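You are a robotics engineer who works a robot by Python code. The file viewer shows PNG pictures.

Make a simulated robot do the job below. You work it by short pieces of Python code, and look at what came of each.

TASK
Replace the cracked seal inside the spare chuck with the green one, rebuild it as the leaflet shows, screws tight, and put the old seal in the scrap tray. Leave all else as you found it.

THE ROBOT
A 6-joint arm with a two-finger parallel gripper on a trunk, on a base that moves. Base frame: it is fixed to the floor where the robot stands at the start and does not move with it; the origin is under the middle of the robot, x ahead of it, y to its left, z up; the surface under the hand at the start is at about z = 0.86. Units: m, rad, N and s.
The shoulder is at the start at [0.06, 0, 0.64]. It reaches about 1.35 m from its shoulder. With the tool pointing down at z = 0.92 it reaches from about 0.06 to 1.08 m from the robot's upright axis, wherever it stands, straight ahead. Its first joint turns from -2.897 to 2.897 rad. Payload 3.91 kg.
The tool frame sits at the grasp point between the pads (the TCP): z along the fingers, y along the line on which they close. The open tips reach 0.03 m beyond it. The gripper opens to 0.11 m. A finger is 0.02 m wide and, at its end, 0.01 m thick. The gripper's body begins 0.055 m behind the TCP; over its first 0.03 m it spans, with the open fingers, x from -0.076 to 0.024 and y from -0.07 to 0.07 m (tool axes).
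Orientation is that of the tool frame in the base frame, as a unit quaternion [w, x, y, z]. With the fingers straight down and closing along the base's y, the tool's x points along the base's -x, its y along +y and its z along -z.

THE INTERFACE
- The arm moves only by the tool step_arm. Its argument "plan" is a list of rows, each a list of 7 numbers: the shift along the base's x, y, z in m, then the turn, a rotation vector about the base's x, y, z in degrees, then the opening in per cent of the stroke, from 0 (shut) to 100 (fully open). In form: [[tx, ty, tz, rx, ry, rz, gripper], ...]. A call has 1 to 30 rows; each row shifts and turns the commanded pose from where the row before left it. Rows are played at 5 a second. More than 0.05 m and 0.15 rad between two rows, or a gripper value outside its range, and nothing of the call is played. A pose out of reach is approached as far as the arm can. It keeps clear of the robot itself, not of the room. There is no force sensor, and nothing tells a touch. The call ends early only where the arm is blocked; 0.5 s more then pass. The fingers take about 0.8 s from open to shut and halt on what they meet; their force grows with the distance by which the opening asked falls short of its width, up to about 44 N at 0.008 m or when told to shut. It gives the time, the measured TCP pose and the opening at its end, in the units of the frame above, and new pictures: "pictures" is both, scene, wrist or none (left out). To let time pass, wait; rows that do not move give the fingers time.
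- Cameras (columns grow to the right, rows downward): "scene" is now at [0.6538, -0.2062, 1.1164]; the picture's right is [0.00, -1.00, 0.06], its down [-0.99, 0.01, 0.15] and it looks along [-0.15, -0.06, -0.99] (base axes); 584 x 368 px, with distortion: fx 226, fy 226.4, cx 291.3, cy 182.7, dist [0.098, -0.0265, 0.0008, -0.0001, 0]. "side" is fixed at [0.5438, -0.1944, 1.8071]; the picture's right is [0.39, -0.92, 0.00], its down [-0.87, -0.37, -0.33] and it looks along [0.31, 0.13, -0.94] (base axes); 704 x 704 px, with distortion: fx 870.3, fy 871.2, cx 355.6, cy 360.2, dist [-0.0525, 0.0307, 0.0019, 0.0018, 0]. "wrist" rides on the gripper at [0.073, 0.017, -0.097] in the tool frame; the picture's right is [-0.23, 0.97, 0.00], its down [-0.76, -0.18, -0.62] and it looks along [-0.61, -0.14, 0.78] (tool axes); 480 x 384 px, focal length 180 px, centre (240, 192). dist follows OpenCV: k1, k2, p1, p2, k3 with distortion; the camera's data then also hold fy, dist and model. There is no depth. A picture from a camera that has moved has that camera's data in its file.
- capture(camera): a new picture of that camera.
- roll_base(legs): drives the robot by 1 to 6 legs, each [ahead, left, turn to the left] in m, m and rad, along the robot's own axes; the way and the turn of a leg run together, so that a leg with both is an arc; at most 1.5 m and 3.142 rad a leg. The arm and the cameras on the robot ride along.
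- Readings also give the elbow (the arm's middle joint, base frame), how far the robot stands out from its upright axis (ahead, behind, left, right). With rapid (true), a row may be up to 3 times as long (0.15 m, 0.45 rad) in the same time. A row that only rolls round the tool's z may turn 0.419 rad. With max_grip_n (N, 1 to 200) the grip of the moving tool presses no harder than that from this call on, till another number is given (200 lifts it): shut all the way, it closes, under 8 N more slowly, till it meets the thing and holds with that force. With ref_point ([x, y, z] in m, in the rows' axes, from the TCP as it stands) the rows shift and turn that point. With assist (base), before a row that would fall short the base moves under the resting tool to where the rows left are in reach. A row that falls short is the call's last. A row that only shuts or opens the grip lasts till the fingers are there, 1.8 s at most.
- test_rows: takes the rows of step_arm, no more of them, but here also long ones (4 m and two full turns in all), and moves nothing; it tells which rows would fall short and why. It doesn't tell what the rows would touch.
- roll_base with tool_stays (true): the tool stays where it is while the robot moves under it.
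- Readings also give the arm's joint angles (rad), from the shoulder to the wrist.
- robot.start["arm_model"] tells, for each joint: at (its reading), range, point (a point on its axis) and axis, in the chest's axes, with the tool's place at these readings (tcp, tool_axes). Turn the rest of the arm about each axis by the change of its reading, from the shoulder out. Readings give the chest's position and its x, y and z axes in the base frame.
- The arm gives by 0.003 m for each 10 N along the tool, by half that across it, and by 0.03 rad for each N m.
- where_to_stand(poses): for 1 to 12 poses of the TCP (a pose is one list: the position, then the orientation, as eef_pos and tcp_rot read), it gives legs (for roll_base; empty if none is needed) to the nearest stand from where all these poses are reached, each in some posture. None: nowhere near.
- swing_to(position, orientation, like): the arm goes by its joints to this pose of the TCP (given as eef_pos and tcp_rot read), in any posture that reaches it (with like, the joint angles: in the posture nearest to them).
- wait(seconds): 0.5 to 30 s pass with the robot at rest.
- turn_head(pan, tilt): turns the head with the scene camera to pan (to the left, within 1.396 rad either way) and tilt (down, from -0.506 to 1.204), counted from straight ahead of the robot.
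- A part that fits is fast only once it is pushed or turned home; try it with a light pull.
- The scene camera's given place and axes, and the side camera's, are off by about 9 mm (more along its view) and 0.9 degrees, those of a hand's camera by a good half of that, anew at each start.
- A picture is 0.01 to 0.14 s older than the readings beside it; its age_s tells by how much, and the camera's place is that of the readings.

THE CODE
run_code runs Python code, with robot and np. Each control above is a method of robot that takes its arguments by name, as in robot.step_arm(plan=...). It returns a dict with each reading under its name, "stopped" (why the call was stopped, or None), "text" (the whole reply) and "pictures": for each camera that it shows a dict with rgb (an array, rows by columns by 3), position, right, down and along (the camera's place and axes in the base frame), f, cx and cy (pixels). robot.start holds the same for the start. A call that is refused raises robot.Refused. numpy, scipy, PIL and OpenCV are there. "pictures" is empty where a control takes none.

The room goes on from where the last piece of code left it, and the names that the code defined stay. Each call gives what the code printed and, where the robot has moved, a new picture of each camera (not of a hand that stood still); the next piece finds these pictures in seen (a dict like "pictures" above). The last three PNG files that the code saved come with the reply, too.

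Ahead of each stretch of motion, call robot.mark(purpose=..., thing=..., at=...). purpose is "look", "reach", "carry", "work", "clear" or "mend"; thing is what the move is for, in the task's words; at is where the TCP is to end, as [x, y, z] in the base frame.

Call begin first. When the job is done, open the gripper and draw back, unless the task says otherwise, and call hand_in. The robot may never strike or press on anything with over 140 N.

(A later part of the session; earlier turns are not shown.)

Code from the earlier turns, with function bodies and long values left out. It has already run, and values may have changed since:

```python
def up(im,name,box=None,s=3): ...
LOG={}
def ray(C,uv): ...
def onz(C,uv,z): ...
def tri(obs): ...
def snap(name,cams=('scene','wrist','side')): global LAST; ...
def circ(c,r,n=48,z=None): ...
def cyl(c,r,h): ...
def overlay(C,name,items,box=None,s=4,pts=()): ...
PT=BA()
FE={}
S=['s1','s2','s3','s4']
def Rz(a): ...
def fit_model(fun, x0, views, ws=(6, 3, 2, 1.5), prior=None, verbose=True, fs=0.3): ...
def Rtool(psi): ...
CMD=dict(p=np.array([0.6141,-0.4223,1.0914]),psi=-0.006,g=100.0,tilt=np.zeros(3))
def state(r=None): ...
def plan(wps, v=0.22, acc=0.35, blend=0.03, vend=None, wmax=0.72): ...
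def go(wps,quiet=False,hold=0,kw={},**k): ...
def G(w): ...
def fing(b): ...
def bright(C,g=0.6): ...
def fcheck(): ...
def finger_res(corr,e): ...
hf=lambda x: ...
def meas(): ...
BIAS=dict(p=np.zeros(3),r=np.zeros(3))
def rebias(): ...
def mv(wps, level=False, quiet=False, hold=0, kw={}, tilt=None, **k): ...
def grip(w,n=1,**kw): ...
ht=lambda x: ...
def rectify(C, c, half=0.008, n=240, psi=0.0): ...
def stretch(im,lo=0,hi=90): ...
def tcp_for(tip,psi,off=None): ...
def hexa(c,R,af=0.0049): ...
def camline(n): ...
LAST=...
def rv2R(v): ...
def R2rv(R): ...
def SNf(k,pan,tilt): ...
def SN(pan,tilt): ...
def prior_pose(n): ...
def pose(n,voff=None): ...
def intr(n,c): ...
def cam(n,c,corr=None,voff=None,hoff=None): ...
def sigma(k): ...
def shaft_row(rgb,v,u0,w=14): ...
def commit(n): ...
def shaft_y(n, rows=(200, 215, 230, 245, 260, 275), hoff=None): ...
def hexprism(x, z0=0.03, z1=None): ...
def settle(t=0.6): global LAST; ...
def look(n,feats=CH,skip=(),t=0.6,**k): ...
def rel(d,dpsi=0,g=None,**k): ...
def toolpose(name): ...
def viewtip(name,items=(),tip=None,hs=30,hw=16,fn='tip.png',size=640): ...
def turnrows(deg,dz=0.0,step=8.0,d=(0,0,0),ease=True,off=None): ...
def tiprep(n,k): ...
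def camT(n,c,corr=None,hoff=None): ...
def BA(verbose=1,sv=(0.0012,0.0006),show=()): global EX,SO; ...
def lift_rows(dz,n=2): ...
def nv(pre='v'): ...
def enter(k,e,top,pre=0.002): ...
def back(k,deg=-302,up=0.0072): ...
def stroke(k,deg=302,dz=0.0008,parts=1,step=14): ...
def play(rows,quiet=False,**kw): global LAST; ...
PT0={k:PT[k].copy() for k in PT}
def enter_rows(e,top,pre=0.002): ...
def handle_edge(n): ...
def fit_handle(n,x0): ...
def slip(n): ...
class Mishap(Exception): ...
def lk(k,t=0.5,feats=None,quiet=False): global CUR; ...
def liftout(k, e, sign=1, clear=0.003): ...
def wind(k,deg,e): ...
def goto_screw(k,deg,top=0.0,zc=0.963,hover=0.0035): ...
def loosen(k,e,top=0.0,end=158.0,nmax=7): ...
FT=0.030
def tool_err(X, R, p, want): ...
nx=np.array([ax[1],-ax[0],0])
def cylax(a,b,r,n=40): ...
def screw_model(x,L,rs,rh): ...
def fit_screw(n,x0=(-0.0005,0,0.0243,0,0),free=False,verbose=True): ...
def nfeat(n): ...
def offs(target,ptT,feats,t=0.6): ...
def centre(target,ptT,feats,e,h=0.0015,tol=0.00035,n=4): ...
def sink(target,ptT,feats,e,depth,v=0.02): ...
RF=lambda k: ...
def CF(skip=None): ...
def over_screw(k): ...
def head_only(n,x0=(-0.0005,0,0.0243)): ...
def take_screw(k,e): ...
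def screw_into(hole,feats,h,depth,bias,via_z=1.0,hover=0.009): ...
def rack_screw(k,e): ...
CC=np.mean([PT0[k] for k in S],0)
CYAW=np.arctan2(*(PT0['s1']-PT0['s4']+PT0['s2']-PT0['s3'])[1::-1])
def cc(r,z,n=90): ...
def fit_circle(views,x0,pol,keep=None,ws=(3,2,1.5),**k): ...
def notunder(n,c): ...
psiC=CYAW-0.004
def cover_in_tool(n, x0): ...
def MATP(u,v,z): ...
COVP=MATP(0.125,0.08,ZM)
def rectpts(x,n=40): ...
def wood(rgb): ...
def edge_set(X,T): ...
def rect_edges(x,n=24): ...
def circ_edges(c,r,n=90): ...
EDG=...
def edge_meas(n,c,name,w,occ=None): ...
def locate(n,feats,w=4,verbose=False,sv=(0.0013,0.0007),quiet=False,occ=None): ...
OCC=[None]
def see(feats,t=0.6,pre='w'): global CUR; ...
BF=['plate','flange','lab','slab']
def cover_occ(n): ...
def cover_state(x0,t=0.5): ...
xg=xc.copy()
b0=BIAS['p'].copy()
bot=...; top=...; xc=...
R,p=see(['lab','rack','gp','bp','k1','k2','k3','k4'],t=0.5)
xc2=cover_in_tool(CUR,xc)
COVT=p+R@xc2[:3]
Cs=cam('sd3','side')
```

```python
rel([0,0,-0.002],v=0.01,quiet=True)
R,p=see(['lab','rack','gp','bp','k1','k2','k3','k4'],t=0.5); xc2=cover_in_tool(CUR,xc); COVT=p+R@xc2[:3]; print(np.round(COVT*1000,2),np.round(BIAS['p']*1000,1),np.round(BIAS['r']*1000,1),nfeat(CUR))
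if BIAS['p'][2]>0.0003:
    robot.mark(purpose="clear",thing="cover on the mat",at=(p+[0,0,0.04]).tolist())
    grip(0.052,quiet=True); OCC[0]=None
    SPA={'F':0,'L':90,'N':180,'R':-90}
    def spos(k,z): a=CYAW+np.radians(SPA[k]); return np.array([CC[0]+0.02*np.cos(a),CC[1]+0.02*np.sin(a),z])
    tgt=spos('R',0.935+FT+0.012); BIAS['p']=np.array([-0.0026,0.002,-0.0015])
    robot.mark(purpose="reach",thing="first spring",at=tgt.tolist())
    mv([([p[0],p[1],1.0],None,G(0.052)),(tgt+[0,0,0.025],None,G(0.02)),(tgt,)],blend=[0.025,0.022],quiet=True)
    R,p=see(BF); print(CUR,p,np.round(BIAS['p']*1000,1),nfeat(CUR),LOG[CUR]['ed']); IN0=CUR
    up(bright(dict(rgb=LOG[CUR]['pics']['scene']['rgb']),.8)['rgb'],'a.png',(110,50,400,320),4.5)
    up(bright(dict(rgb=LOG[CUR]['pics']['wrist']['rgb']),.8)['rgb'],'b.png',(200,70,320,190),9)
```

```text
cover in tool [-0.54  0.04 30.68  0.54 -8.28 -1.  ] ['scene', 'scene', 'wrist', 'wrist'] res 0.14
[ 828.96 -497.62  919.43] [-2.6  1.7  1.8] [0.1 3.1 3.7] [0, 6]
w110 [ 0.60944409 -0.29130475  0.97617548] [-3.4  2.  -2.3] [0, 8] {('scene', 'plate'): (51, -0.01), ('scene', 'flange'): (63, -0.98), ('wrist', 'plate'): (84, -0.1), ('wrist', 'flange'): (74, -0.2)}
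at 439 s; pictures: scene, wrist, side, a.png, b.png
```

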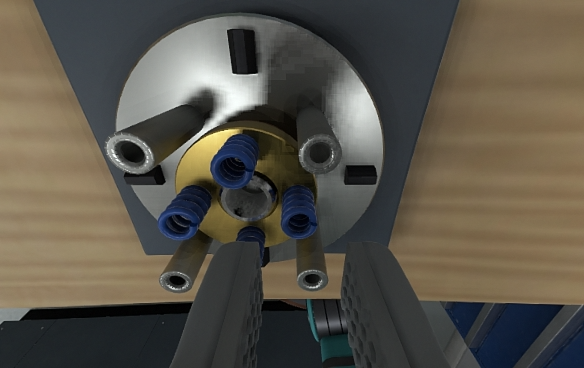

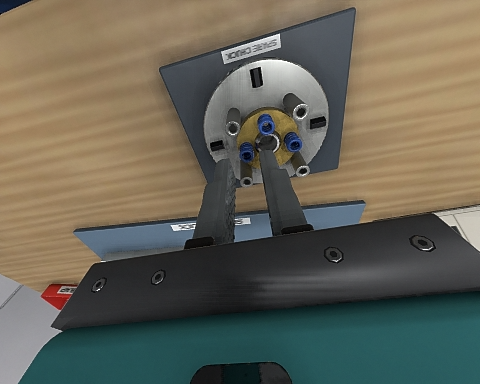

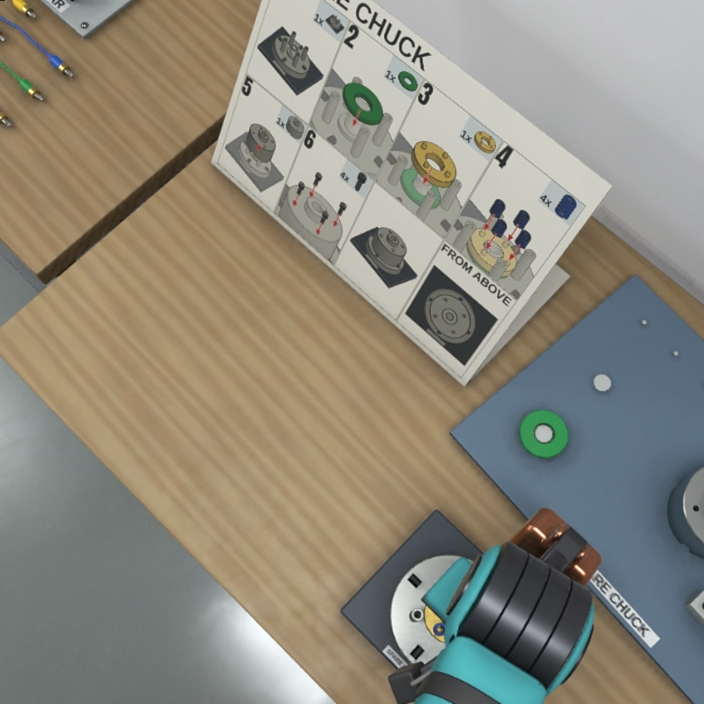

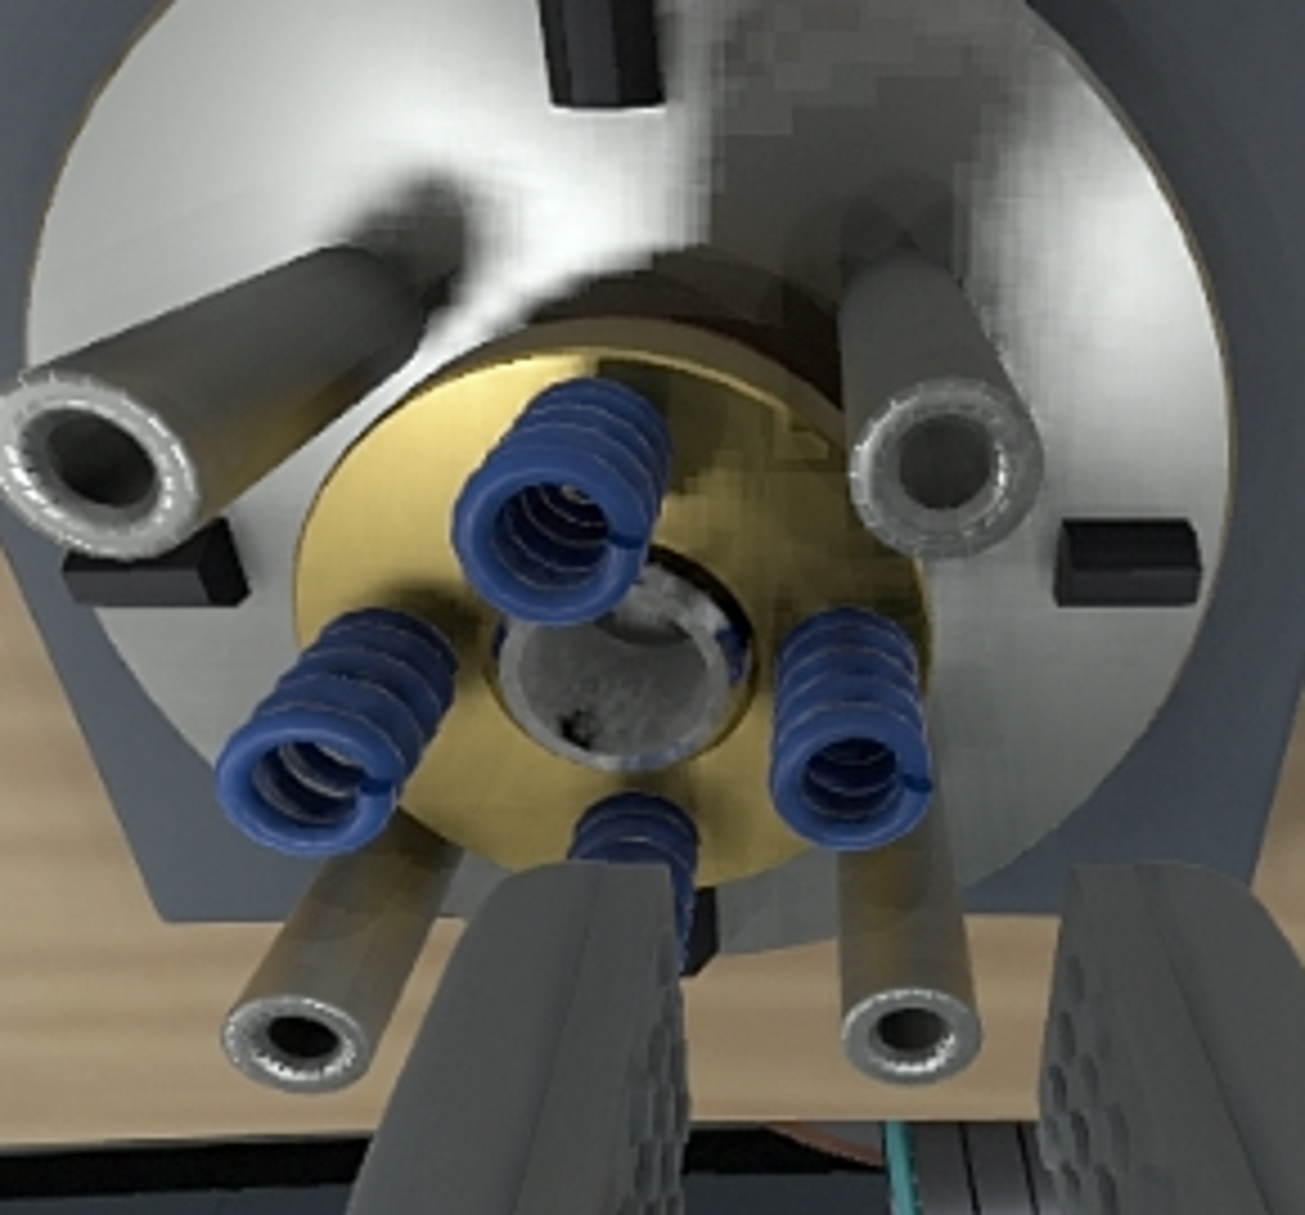

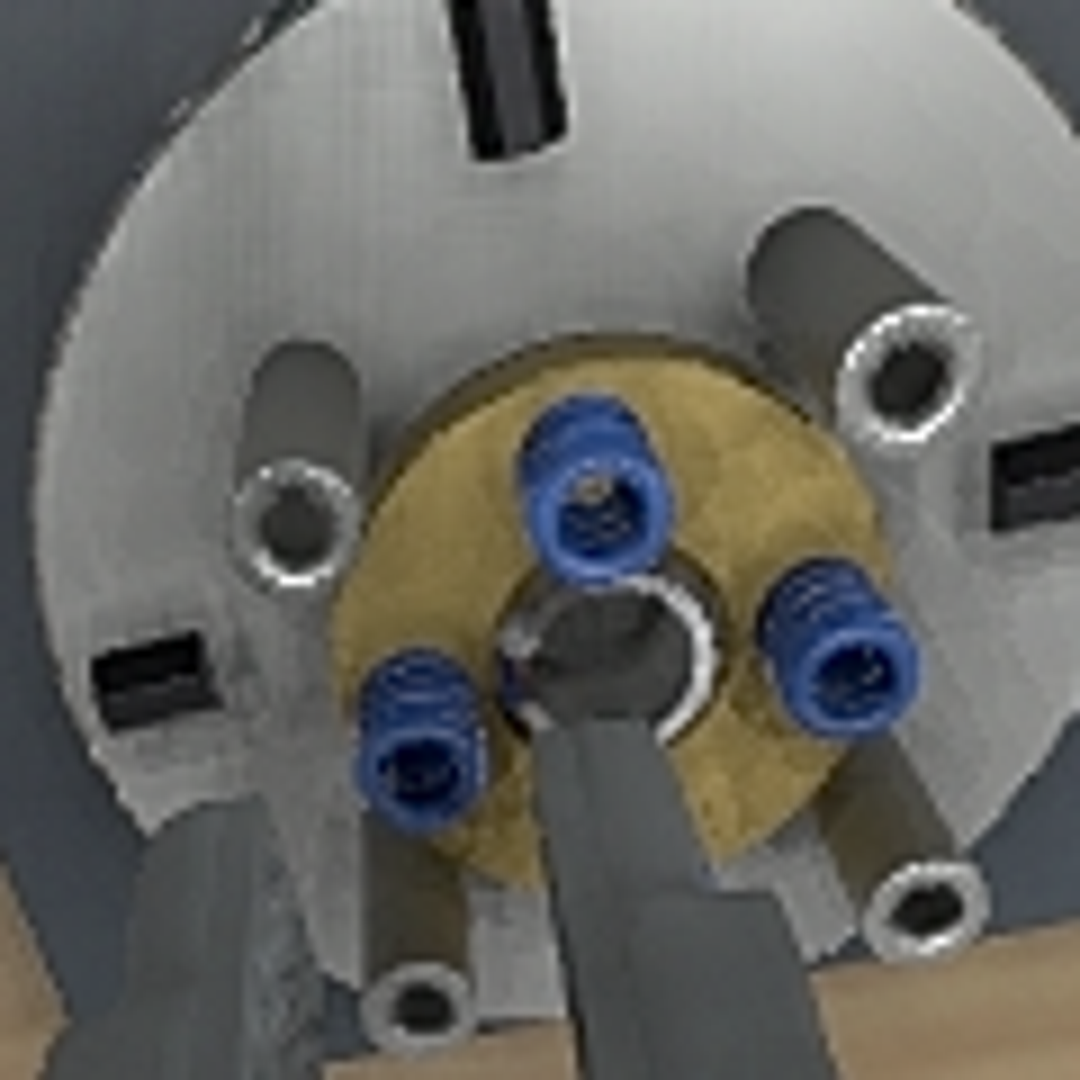

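```python
Cs,Cw=cam(IN0,'scene'),cam(IN0,'wrist')
def su(x,y): return np.array([110+x/4.5,50+y/4.5])
def wu(x,y): return np.array([200+x/9,70+y/9])
for k,a,b in [('s1',(96,460),(925,908)),('s2',(946,465),(417,1005)),('s3',(912,1033),(296,522)),('s4',(295,1040),(909,374))]:
    X,res=tri([(Cs,su(*a)),(Cw,wu(*b))]); print(k,X.round(4),np.round((X-PT0[k])*1000,1),res.round(1))
def blue(rgb): a=rgb.astype(float); return a[...,2]-(a[...,0]+a[...,1])/2
def blue_n(rgb): a=rgb.astype(float); return (a[...,2]-(a[...,0]+a[...,1])/2)/(a.sum(-1)/3+25)*80
def capsule(c,r,h,rr=0.001):
    # upright cylinder with rounded edges; c is the top centre
    out=[]
    for dr,dz in ((rr,0),(rr*.3,rr*.3),(0,rr)):
        out+= [circ(c,r-dr,40,z=c[2]-dz),circ(c,r-dr,40,z=c[2]-h+dz)]
    return np.vstack(out)
SP={}
for k in ('R','L','F'):
    vs=[(C,blue_n(C['rgb']),-1,None) for C in ((Cs,Cw) if k!='F' else (Cs,cam('sd3','side')))]
    SP[k]=fit_model(lambda x:[capsule(x[:3],x[3],x[4])],np.r_[spos(k,0.928),.006,.017],vs,ws=(6,3,2,1.5)); print(k,np.round((SP[k][:3]-spos(k,0))*1000,2))
def brass(rgb): a=rgb.astype(float); return ((a[...,0]+a[...,1])/2-a[...,2])/(a.sum(-1)/3+25)*80
xr=fit_model(lambda x:[cyl(x[:3],x[3],x[4])],[CC[0],CC[1],0.911,0.028,0.008],[(C,brass(C['rgb']),-1,None) for C in (Cs,Cw,cam('sd3','side'))],ws=(4,2,1.5))
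overlay(bright(Cs,.8),'a.png',[np.vstack([capsule(SP[k][:3],*SP[k][3:]) for k in SP]),cyl(xr[:3],*xr[3:]),cc(.0115,xr[2])],(150,100,350,270),6);
```

```text
s1 [ 0.6507 -0.2575  0.9293] [  0.4   0.5 -17.6] [0.1 0.  0.2 0.1]
s2 [ 0.6321 -0.3056  0.9289] [  0.   -0.  -17.9] [ 0.1  0.   0.2 -0.1]
s3 [ 0.584  -0.287   0.9294] [ -0.4   0.3 -17.4] [-0.2 -0.  -0.4  0.1]
s4 [ 0.6027 -0.2389  0.9296] [  0.    0.8 -17.3] [0.4 0.  0.8 0.2]
fit [ 0.6104 -0.2912  0.9299  0.006   0.0179] med res 0.24 n 279 [197, 82]
R [2.500e-01 1.100e-01 9.299e+02]
fit [ 0.6247 -0.2538  0.93    0.0059  0.0179] med res 0.23 n 273 [187, 86]
L [2.2000e-01 1.6000e-01 9.2996e+02]
fit [ 0.6366 -0.2803  0.9314  0.0058  0.0189] med res 0.20 n 258 [198, 60]
F [ 6.0000e-01 -4.6000e-01  9.3137e+02]
fit [ 0.6173 -0.2725  0.911   0.0283  0.0011] med res 0.22 n 434 [119, 145, 170]
at 439 s; pictures: a.png
```

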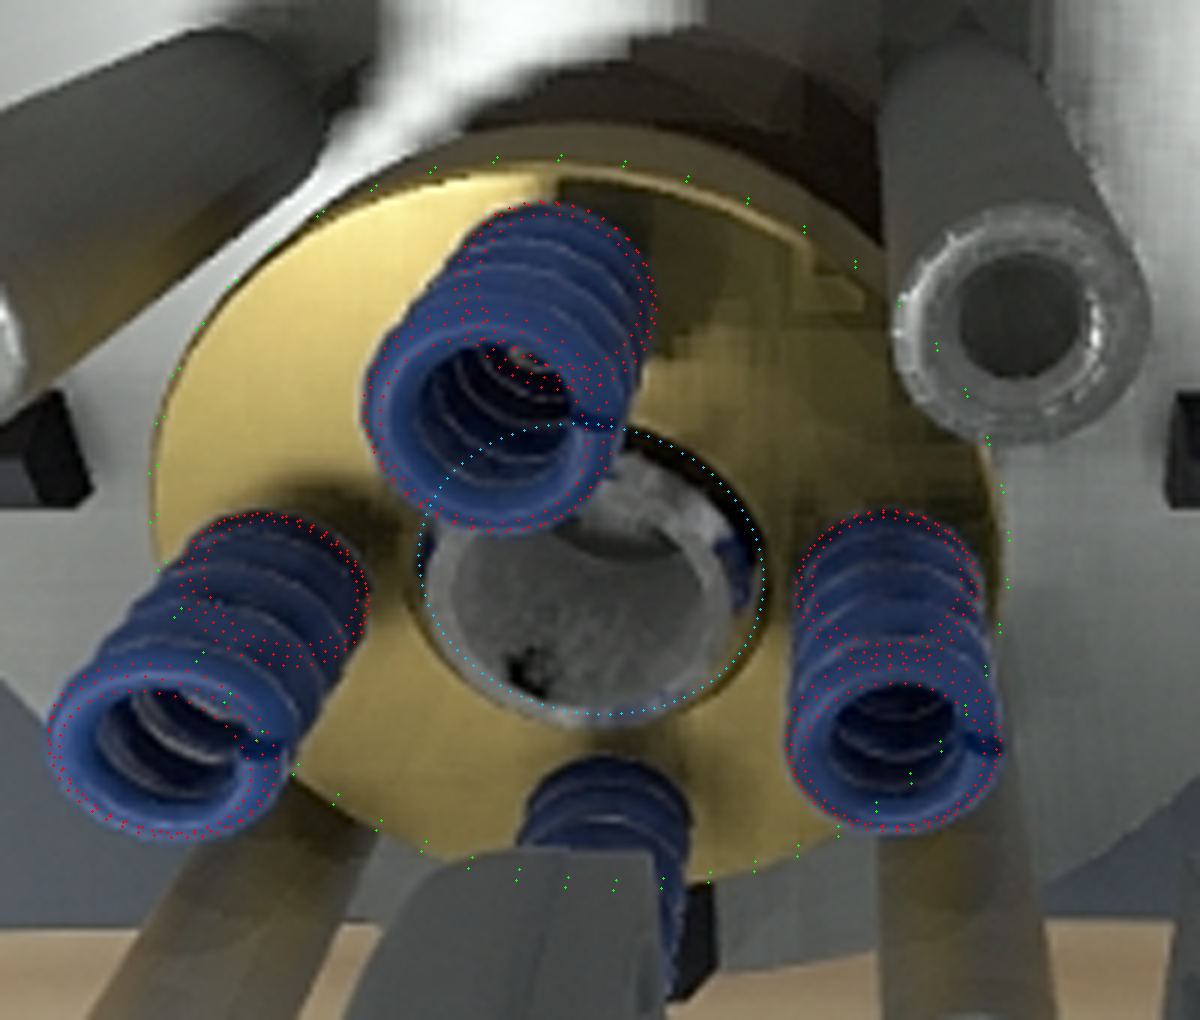

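```python
for k in S:
    PT['t'+k]=np.array([PT0[k][0],PT0[k][1],0.9295]); FE['t'+k]=('cyl',0.0027,0.0,+1)
def fit_spring(n,c0,tool=False,ws=(6,3,2,1.5),between=False,verbose=False,cams=('scene','wrist')):
    vs=[]
    for c in cams:
        C=camT(n,c) if tool else cam(n,c)
        kf=(lambda p,nn,j:np.abs(nn[:,1])>0.5) if (between and c=='wrist') else None
        vs.append((C,blue_n(C['rgb']),-1,kf))
    sg=-1 if tool else 1
    f=lambda x:[capsule(np.array([x[0],x[1],sg*x[2]]),.00595,.0179)*[1,1,sg]]
    return fit_model(f,c0,vs,ws=ws,verbose=verbose,prior=lambda x:(x-np.array(c0))/0.01)
SZ=0.020   # spring top in the tool frame when gripped
SPT={k:spos(k,0.930) for k in SPA}
def take_spring(top,feats,e,lift=0.008):
    robot.mark(purpose="reach",thing="spring",at=(top+[0,0,SZ]).tolist())
    rel([-e[0]*.85,-e[1]*.7,-e[2]],g=G(0.0185),v=0.05,quiet=True)
    grip(0,max_grip_n=18,quiet=True)
    robot.mark(purpose="carry",thing="spring",at=(top+[0,0,SZ+0.03]).tolist())
    rel([0,0,lift],v=0.025,quiet=True)
    R,p=see(feats,t=0.5); h=fit_spring(CUR,[0,0,SZ],tool=True,between=True)
    print(CUR,'spring in tool',np.round(h*1000,1),'moved',np.round((p+R@h-top)*1000,1),'bias',np.round(BIAS['p']*1000,1),'open',LAST['opening'])
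    if (p+R@h-top)[2]<lift*0.5 or LAST['opening']<0.009: raise Mishap('spring did not follow')
    return h
R,p=pose(IN0); SPT['R']=SP['R'][:3]; e=p+R@[0,0,SZ]-SPT['R']; print(e)
h=take_spring(SPT['R'],BF,e)
R,p=pose(CUR); viewtip(CUR,[p+(capsule(h*[1,1,-1],.00595,.0179)*[1,1,-1])@R.T],tip=np.array([0,0,0.032]),hs=75,hw=35)
```

```text
[-0.00105757 -0.00012592  0.02627678]
w111 spring in tool [ 1.3  0.1 19.7] moved [-0.7  0.4  8.4] bias [-2.8  2.  -2.1] open 0.012
at 443 s; pictures: scene, wrist, side, tip.png
```

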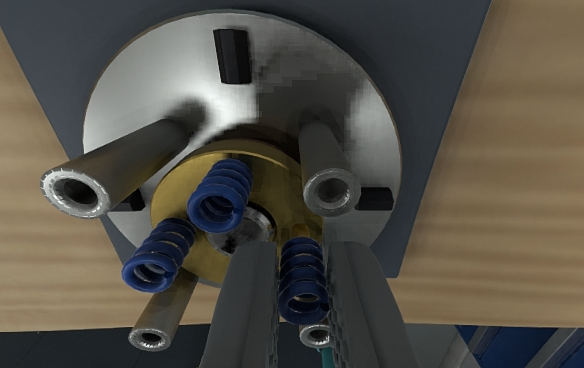

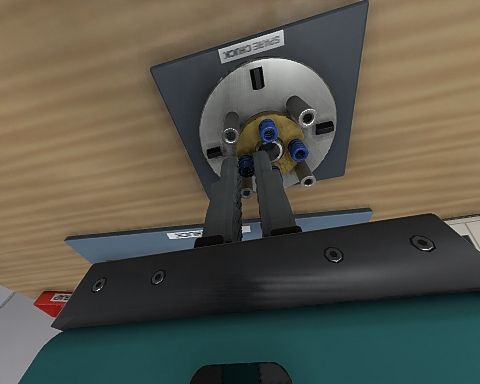

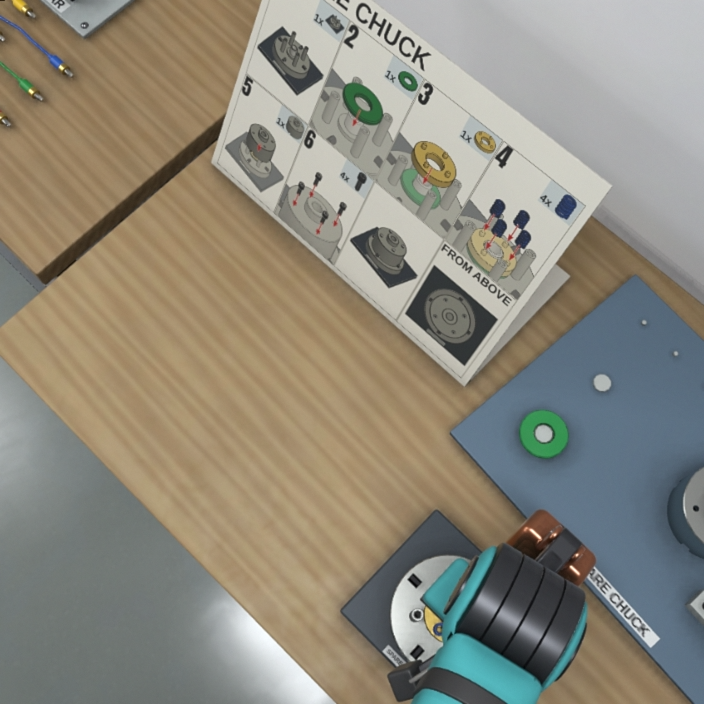

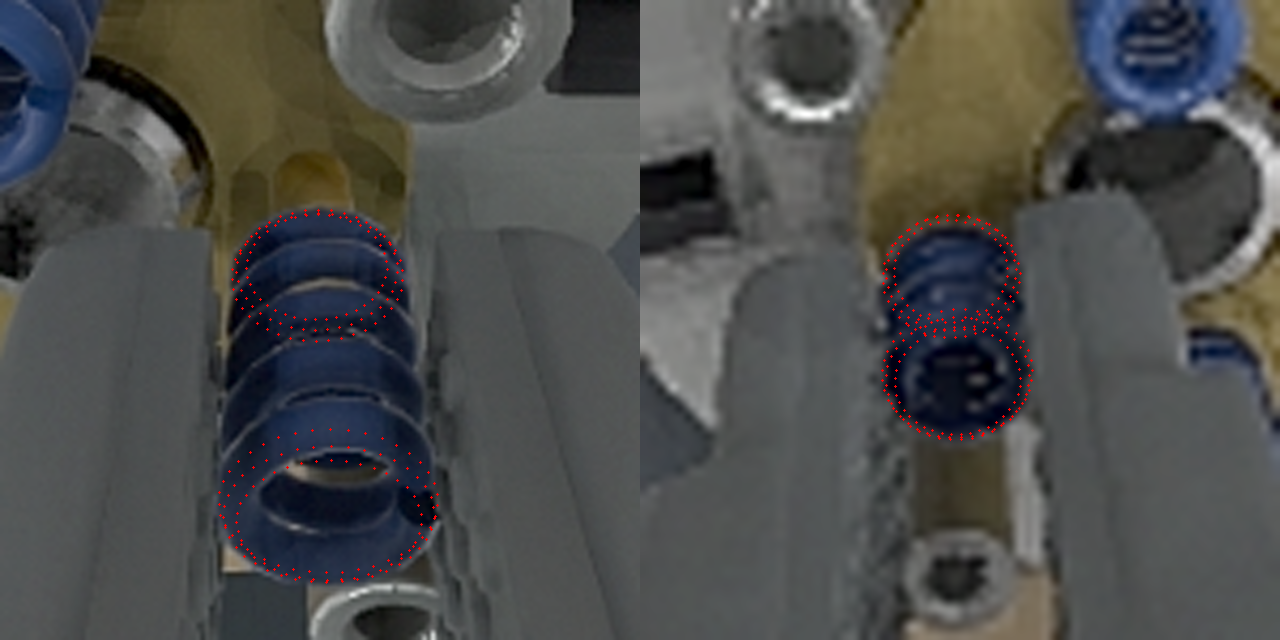

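```python
vs=[]
for n,c in [('k0','scene'),('k0','wrist'),('b2','scene'),('k4','wrist'),('p4','wrist'),('p4','scene'),('w98','wrist'),('w98','scene'),('sd1','side')]:
    C=cam(n,c); vs.append((C,wood(C['rgb']),1,(lambda p,nn,j:p[:,1]<200) if c=='wrist' else None))
m0=np.mean([PT[k] for k in ('mA','mB','mC','mD')],0)
xm=fit_model(lambda x:[rectpts(x)],[m0[0],m0[1],0.8694,np.arctan2(nx[1],nx[0]),0.297,0.475],vs,ws=(4,2,1.5),prior=lambda x:np.array([(x[2]-.8694)/.0005]))
EDG['mat']=dict(**rect_edges(xm,60),ch=wood,pol=1,sg=0.6,inside=True)
ZM=0.8694
MF=['lab','rack','gp','bp','k1','k2','k3','k4','mat']
MB=np.array([-0.0025,0.0018,-0.001])
SPM={'R':MATP(0.232,0.105,ZM),'L':MATP(0.232,0.06,ZM),'F':MATP(0.232,0.015,ZM),'N':MATP(0.232,-0.03,ZM)}
SPSI={'R':psiC,'L':psiC,'F':psiC-np.pi/2,'N':psiC-np.pi/2}
def spring_to_mat(k,h):
    p=pose(CUR)[1]; bot=h+[0,0,0.0179]; BIAS['p']=MB.copy(); tgt=SPM[k]-Rtool(psiC)@bot
    robot.mark(purpose="carry",thing="spring to the mat",at=tgt.tolist())
    mv([([p[0],p[1],0.998],),([tgt[0],tgt[1],0.975],psiC),(tgt+[0,0,0.005],)],blend=[0.014,0.035],quiet=True)
    R,p=see(MF); h2=fit_spring(CUR,h,tool=True,between=True); b=p+R@(h2+[0,0,.0179]); print(CUR,np.round(h2*1000,1),'above mat %.1f'%((b[2]-ZM)*1000),nfeat(CUR),np.round(BIAS['p']*1000,1),LAST['opening'])
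    if LAST['opening']<0.009: raise Mishap('spring lost')
    rel([0,0,ZM-b[2]-0.0003],v=0.02,quiet=True)
    SPM[k]=np.array([b[0],b[1],ZM])
    robot.mark(purpose="clear",thing="spring on the mat",at=(p+[0,0,0.03]).tolist())
    grip(0.021,quiet=True)
def over_spring(k):
    p=CMD['p']+MB; BIAS['p']=np.array([-0.003,0.002,-0.002]); tgt=SPT[k]+[0,0,FT+0.009]
    robot.mark(purpose="reach",thing="next spring",at=tgt.tolist())
    mv([([p[0],p[1],0.975],None,G(0.021)),(tgt+[0,0,0.022],SPSI[k],G(0.021)),(tgt,)],blend=[0.03,0.02],quiet=True)
    R,p=see(BF); top=fit_spring(CUR,SPT[k]); e=p+R@[0,0,SZ]-top; print(CUR,k,'spring off',np.round((top-SPT[k])*1000,1),'e',np.round(e*1000,1),np.round(BIAS['p']*1000,1)); return top,e
spring_to_mat('R',h)
top,e=over_spring('L')
```

```text
fit [ 0.8304 -0.484   0.8649 -0.471   0.2989  0.4787] med res 0.30 n 170 [45, 26, 1, 18, 7, 0, 0, 0, 72]
w112 [ 1.   0.  19.3] above mat 5.2 [0, 4] [ 0.5  0.9 -1.1] 0.012
w113 L spring off [ 0.2  0.2 -0.2] e [ 1.5  0.4 19.4] [-1.2  2.6 -1.7]
at 452 s; pictures: scene, wrist, side
```

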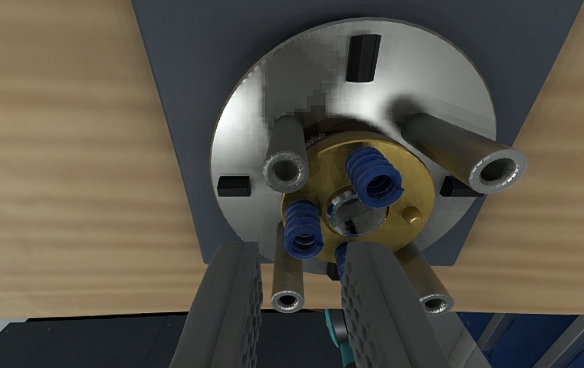

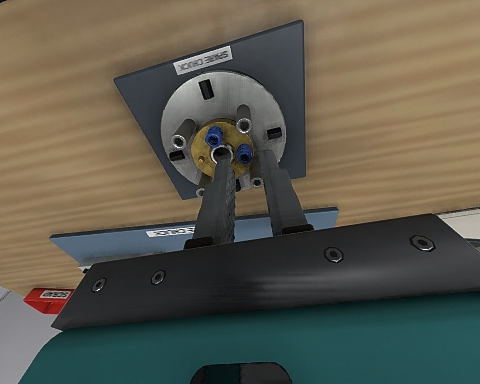

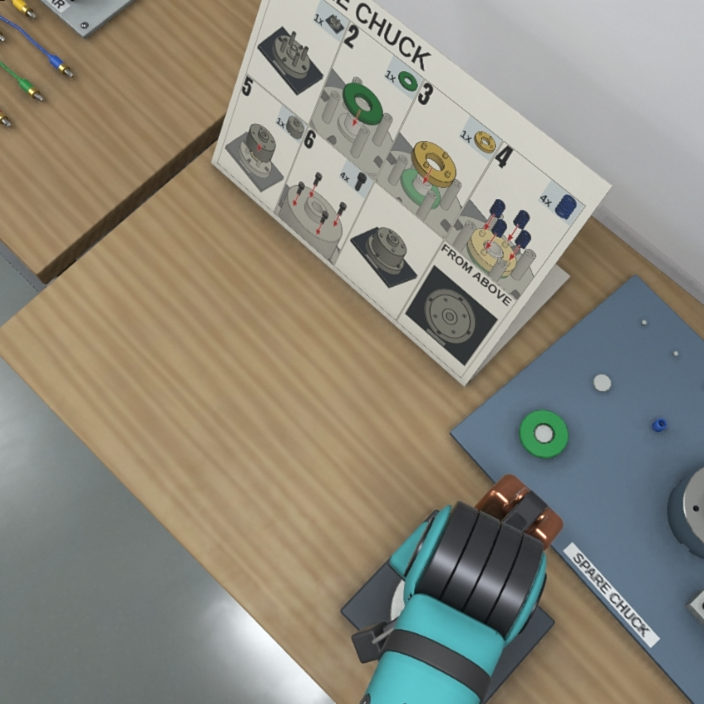

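```python
MF=['lab','rack','gp','bp','k1','k2','k3','k4']
print(locate('w112',MF)[1])
h=take_spring(top,BF,e); spring_to_mat('L',h)
top,e=over_spring('F')
snap('sd4',('side',)); up(LOG['sd4']['pics']['side']['rgb'],'a.png',(580,380,700,500),7)
```

```text
w112 tcp [ 0.903  -0.4141  0.912 ] [0, 4] {}
[ 0.90303302 -0.41405006  0.91198557]
w114 spring in tool [-0.1  0.1 19.9] moved [-1.5  0.9  6.9] bias [-3.   3.3 -3. ] open 0.0114
w115 [-0.4  0.1 19.5] above mat 5.8 [0, 2] [-3.1  1.  -0.5] 0.0114
w116 F spring off [-0.1  0.8 -0.5] e [ 0.5 -0.5 19.3] [-2.6  2.4 -2.2]
at 466 s; pictures: scene, wrist, side, a.png
```

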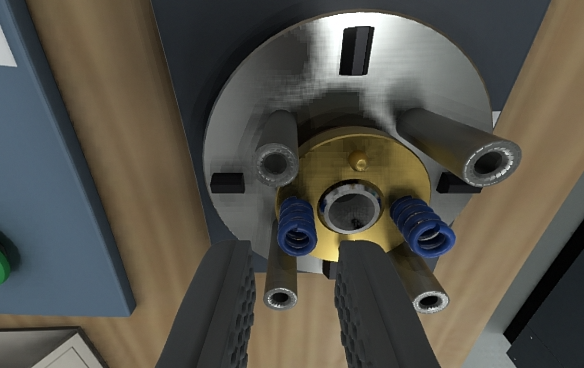

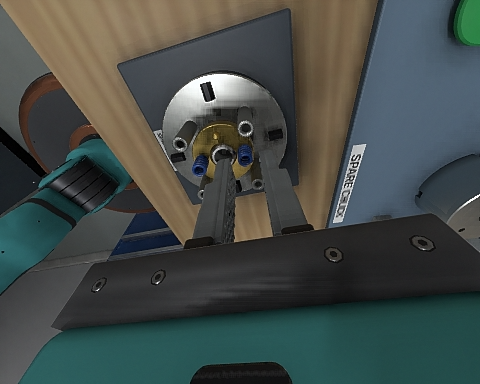

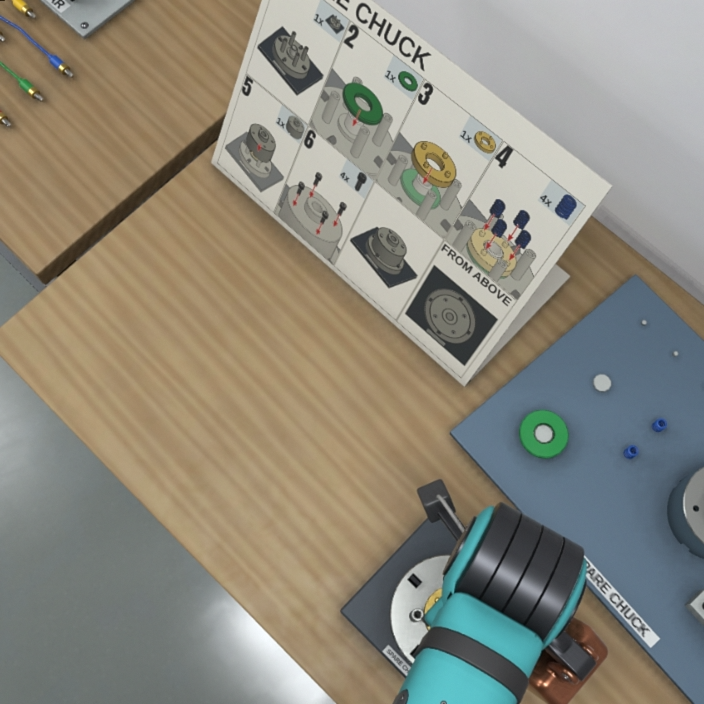

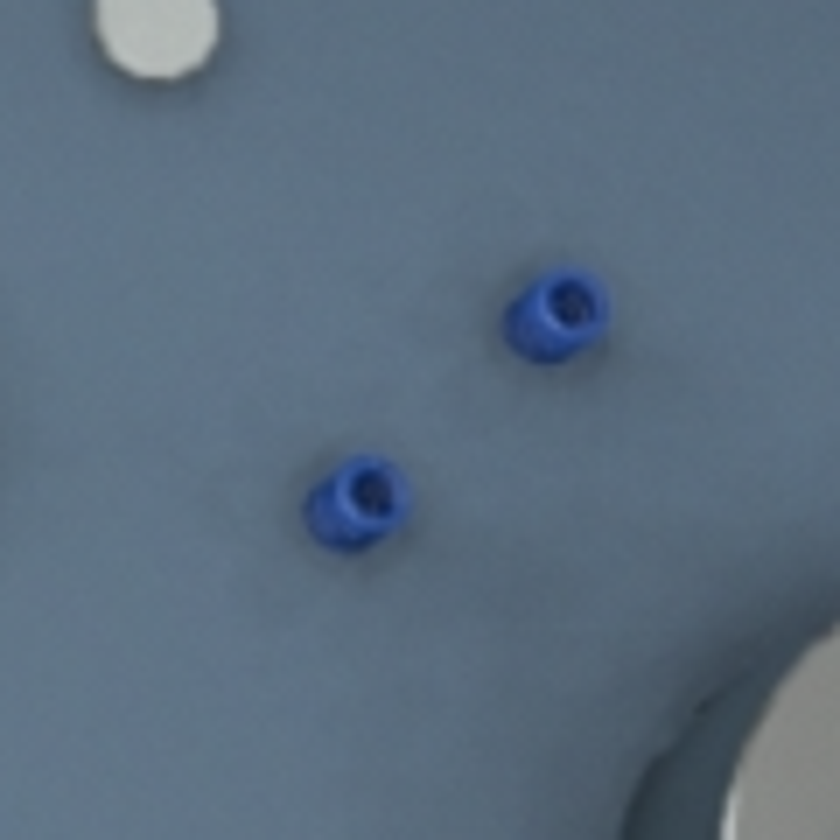

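```python
h=take_spring(top,BF,e); spring_to_mat('F',h)
top,e=over_spring('N')
h=take_spring(top,BF,e); spring_to_mat('N',h)
p=CMD['p']+MB; BIAS['p']=np.array([-0.0026,0.0022,-0.002]); tgt=np.array([CC[0],CC[1],0.931+FT+0.006])
robot.mark(purpose="reach",thing="brass ring",at=tgt.tolist())
mv([([p[0],p[1],0.975],None,G(0.021)),(tgt+[0,0,0.02],psiC,G(0.066)),(tgt,)],blend=[0.03,0.018],quiet=True)
R,p=see(BF+['ts1','ts2','ts3','ts4']); print(CUR,p,np.round(BIAS['p']*1000,1),nfeat(CUR)); RG0=CUR
up(bright(dict(rgb=LOG[CUR]['pics']['scene']['rgb']),.7)['rgb'],'a.png',(170,80,430,320),5)
up(bright(dict(rgb=LOG[CUR]['pics']['wrist']['rgb']),.7)['rgb'],'b.png',(195,90,295,190),9)
```

```text
w117 spring in tool [ 0.8  0.  18.7] moved [-1.8 -0.3  9.4] bias [-4.6  1.5 -2.1] open 0.0117
w118 [ 0.8 -0.  19.3] above mat 4.2 [0, 6] [-2.6  1.2 -1.1] 0.0112
w119 N spring off [-0.4  0.4 -0.1] e [ 0.3 -2.  20. ] [-3.   0.4 -1.1]
w120 spring in tool [-0.7  0.  19.6] moved [ 0.2 -0.2  7.8] bias [-2.7  1.5 -1.6] open 0.012
w121 [-0.9  0.1 19.4] above mat 3.8 [0, 7] [-2.1  1.  -2.5] 0.012
w122 [ 0.61650383 -0.27398673  0.96566194] [-3.4  0.8 -3.3] [4, 9]
at 494 s; pictures: scene, wrist, side, a.png, b.png
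```

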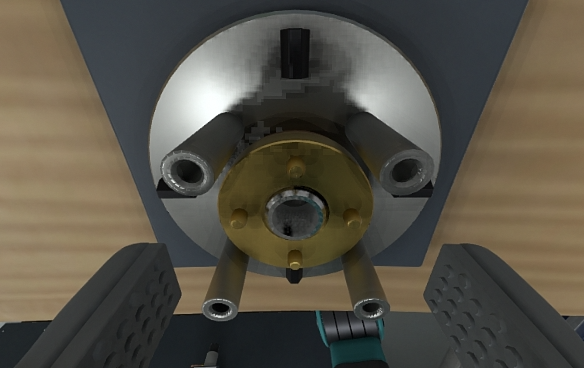

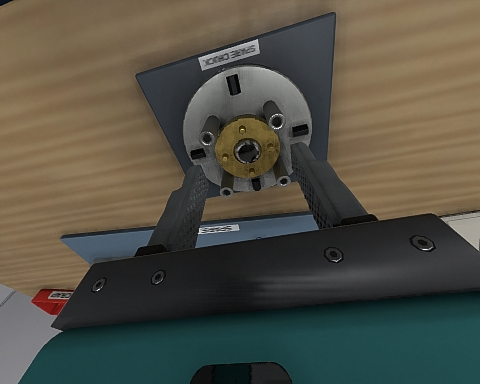

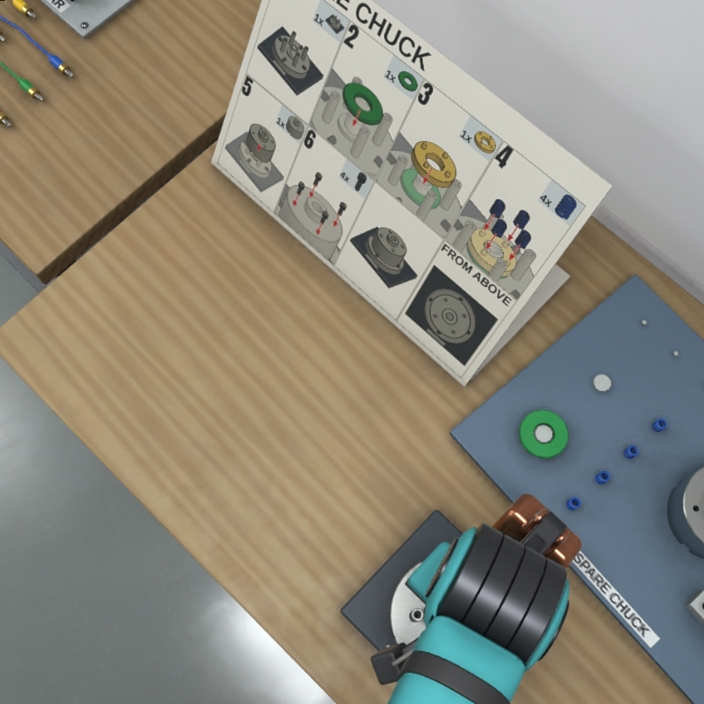

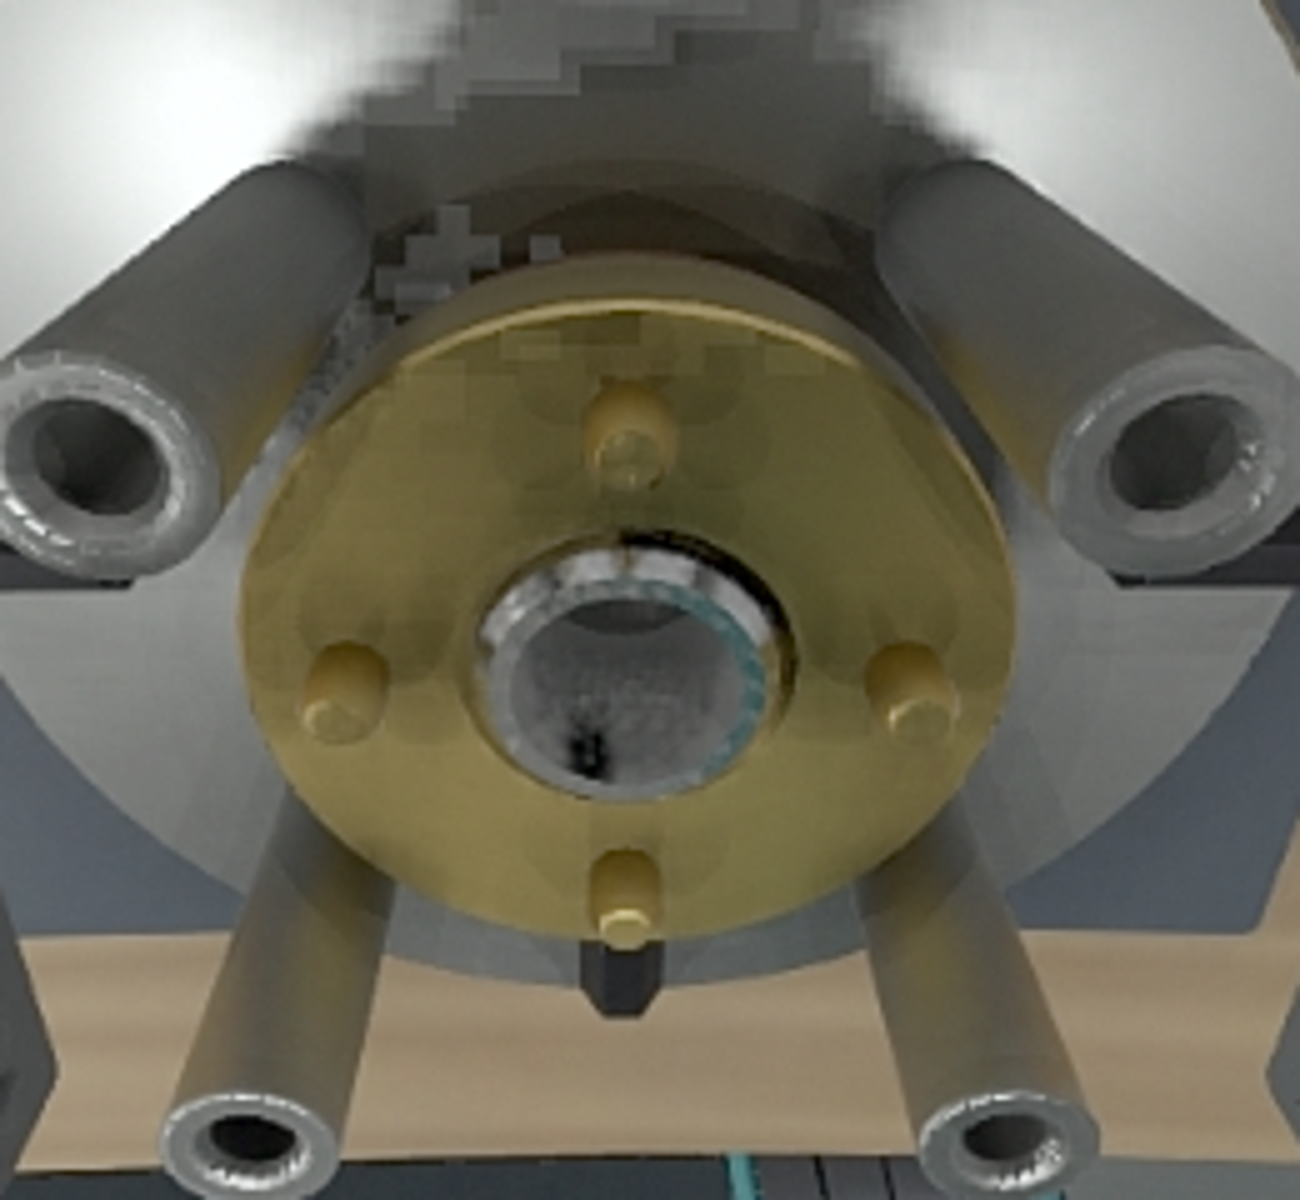

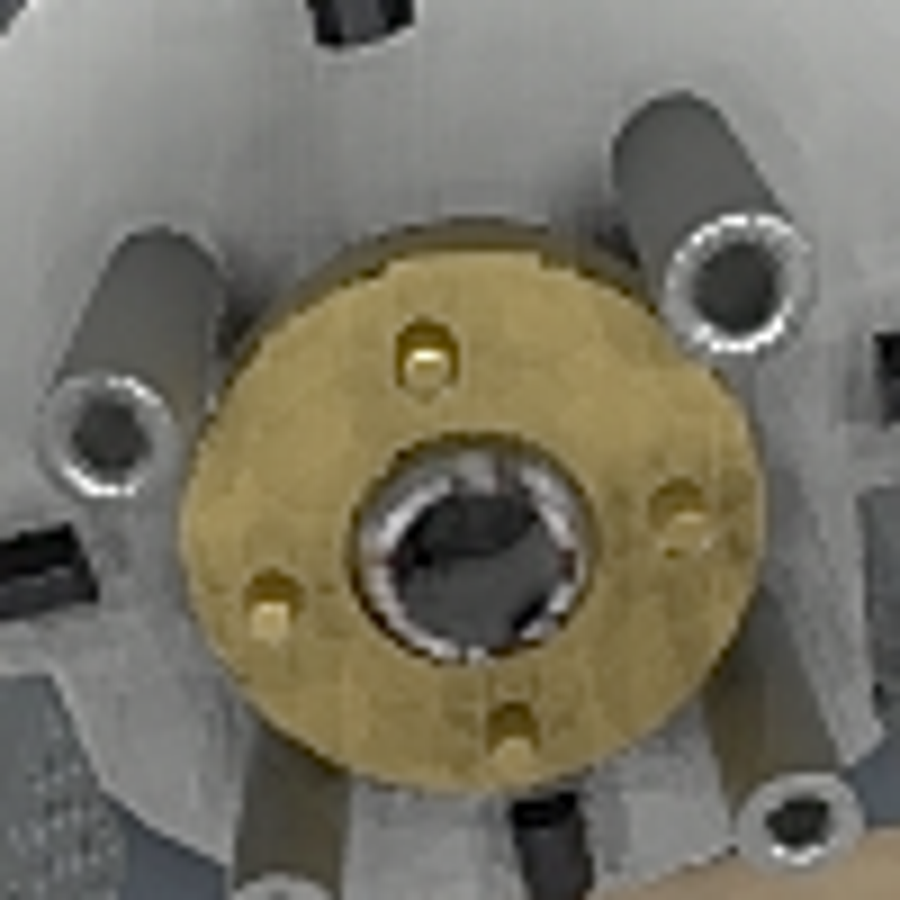

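```python
Cs,Cw=cam(RG0,'scene'),cam(RG0,'wrist')
def su(x,y): return np.array([170+x/5,80+y/5])
def wu(x,y): return np.array([195+x/9,90+y/9])
def oncyl(C,uv,r):
    d=ray(C,uv); o=C['t'][:2]-CC[:2]; a=d[:2]@d[:2]; b=o@d[:2]; t=(-b-np.sqrt(b*b-a*(o@o-r*r)))/a; return C['t']+d*t
for r_ in (0.0278,0.028,0.0282): print(r_,[round(oncyl(Cs,su(628,y),r_)[2],4) for y in (252,298)],[round(oncyl(Cw,wu(470,y),r_)[2],4) for y in (217,252)])
for k,a,b in [('F',(630,462),(513,745)),('L',(333,720),(684,533)),('R',(922,718),(271,623)),('N',(625,930),(426,373))]:
    X,res=tri([(Cs,su(*a)),(Cw,wu(*b))]); print(k,X.round(4),np.round((X-spos(k,0))*1000,1),res.round(1))
print('hub',tri([(Cs,su(630,690)),(Cw,wu(478,570))]))
def green(rgb): a=rgb.astype(float); return (a[...,1]-(a[...,0]+a[...,2])/2)/(a.sum(-1)/3+25)*80
vs=[(C,green(C['rgb']),-1,None) for C in [cam('h1','scene'),cam('a1','scene'),cam('a5','scene'),cam('a7','scene'),cam('v41','scene'),cam('p1','wrist'),cam('b2','wrist'),cam('sd4','side'),cam('a5','wrist')]]
xg_=fit_model(lambda x:[capsule(x[:3],x[3],x[4],0.0008)],[*PT['gp'][:2],0.881,0.026,0.006],vs,ws=(4,2,1.5)); print(PT['gp'])
up(bright(dict(rgb=LOG['a5']['pics']['scene']['rgb']),.7)['rgb'],'a.png',(10,130,120,220),8)
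```

```text
0.0278 [np.float64(0.9022), np.float64(0.9121)] [np.float64(0.8978), np.float64(0.9086)]
0.028 [np.float64(0.9029), np.float64(0.9127)] [np.float64(0.8986), np.float64(0.9093)]
0.0282 [np.float64(0.9036), np.float64(0.9133)] [np.float64(0.8993), np.float64(0.91)]
F [ 0.6349 -0.2795  0.9163] [-1.100e+00  3.000e-01  9.163e+02] [ 0.   0.   0.1 -0. ]
L [ 0.6241 -0.2538  0.917 ] [-4.00e-01  2.00e-01  9.17e+02] [0.2 0.  0.4 0. ]
R [ 0.6097 -0.2913  0.9168] [-5.000e-01 -0.000e+00  9.168e+02] [-0.  -0.  -0.1  0. ]
N [ 0.598  -0.2652  0.917 ] [-6.00e-01  2.00e-01  9.17e+02] [ 0.1  0.   0.1 -0. ]
hub (array([ 0.61721934, -0.27282765,  0.91430848]), array([-0.21000761, -0.01201554, -0.50230376,  0.09456991]))
fit [ 0.8385 -0.2981  0.8816  0.0271  0.0043] med res 0.16 n 1400 [200, 186, 192, 24, 200, 160, 101, 200, 137]
[ 0.83840565 -0.29807117  0.88049171]
at 494 s; pictures: a.png
```

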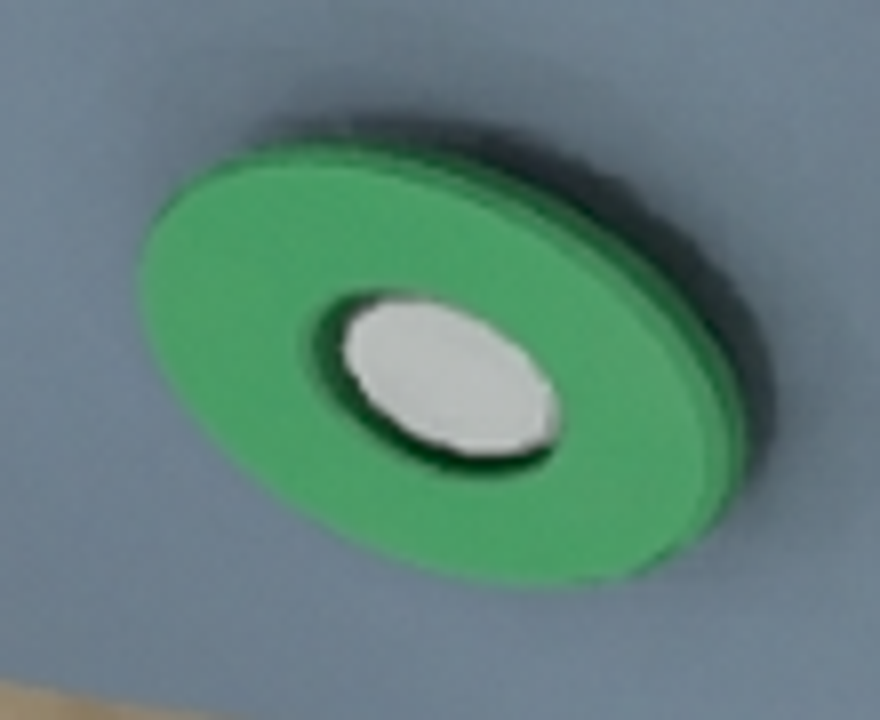

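```python
def fit_disc(n,ch,r,hh,c0,tool=False,kf=None,ws=(6,3,2,1.5),tilt=False,rr=0.0007,verbose=False):
    vs=[]
    for c in ('scene','wrist'):
        C=camT(n,c) if tool else cam(n,c); vs.append((C,ch(C['rgb']),-1,kf))
    sg=-1 if tool else 1; base=capsule(np.zeros(3),r,hh,rr)*[1,1,sg]
    if tilt:
        c0=np.r_[c0[:3],c0[3:5] if len(c0)>3 else (0,0)]
        return fit_model(lambda x:[x[:3]+base@rv2R([x[3],x[4],0]).T],c0,vs,ws=ws,verbose=verbose,prior=lambda x:np.r_[(x[:3]-c0[:3])/0.01,x[3]/0.01,x[4]/0.05])
    return fit_model(lambda x:[x+base],c0,vs,ws=ws,verbose=verbose,prior=lambda x:(x-np.array(c0))/0.01)
def circ80(c,r,n=48,z=None): return circ(c,r,96,z)
def capsule(c,r,h,rr=0.001):
    out=[]; n=40 if r<0.01 else 120
    for dr,dz in ((rr,0),(rr*.3,rr*.3),(0,rr)):
        out+= [circ(c,r-dr,n,z=c[2]-dz),circ(c,r-dr,n,z=c[2]-h+dz)]
    return np.vstack(out)
farside=lambda p,nn,j:nn[:,1]>-0.3
RINGT=fit_disc(RG0,brass,0.028,0.010,[CC[0],CC[1],0.912],kf=farside,verbose=True)
TF=BF+['ts1','ts2','ts3','ts4']
R,p=pose(RG0); RZ=0.022; e=p+R@[0,0,RZ]-np.r_[RINGT[:2],0.912]; print(e)
robot.mark(purpose="reach",thing="brass ring",at=(p-e).tolist())
rel([-e[0]*.85,-e[1]*.8,-e[2]],g=G(0.063),v=0.05,quiet=True)
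R,p=see(TF,t=0.5); print(np.round((p+R@[0,0,RZ]-np.r_[RINGT[:2],0.912])*1000,1),np.round(BIAS['p']*1000,1)); b0=BIAS['p'].copy()
grip(0,max_grip_n=35)
robot.mark(purpose="carry",thing="brass ring",at=(p+[0,0,0.04]).tolist())
rel([0,0,0.006],v=0.015,quiet=True)
R,p=see(TF,t=0.5); hr=fit_disc(CUR,brass,0.028,0.010,[0,0,RZ],tool=True,kf=lambda p,nn,j:nn[:,1]>0.3,verbose=True)
print(np.round(hr*1000,1),'moved',np.round((p+R@hr-RINGT)*1000,1),np.round(BIAS['p']*1000,1),LAST['opening'])
overlay(bright(camT(CUR,'scene'),.7),'a.png',[circ(hr,.028,90),circ(hr+[0,0,.01],.028,90)],(130,120,470,368),4);
```

```text
fit [ 0.6168 -0.2725  0.9117] med res 0.47 n 223 [106, 114]
[-0.00040079 -0.00148734  0.03166215]
[ 0.5  1.3 -0.4] [-2.8  2.3 -3.6]
pos [0.6171, -0.2715, 0.9353] psi -21.1 | err mm [-3.1  2.1 -2. ] rot mrad [1. 4. 2.] | open 0.0557 j6 0.26 t 496.5 
fit [-0.0003  0.      0.022 ] med res 0.22 n 148 [74, 71]
[-0.3  0.  22. ] moved [0.5 0.7 7.4] [-3.1  1.9 -2.1] 0.0554
at 498 s; pictures: scene, wrist, side, a.png
```

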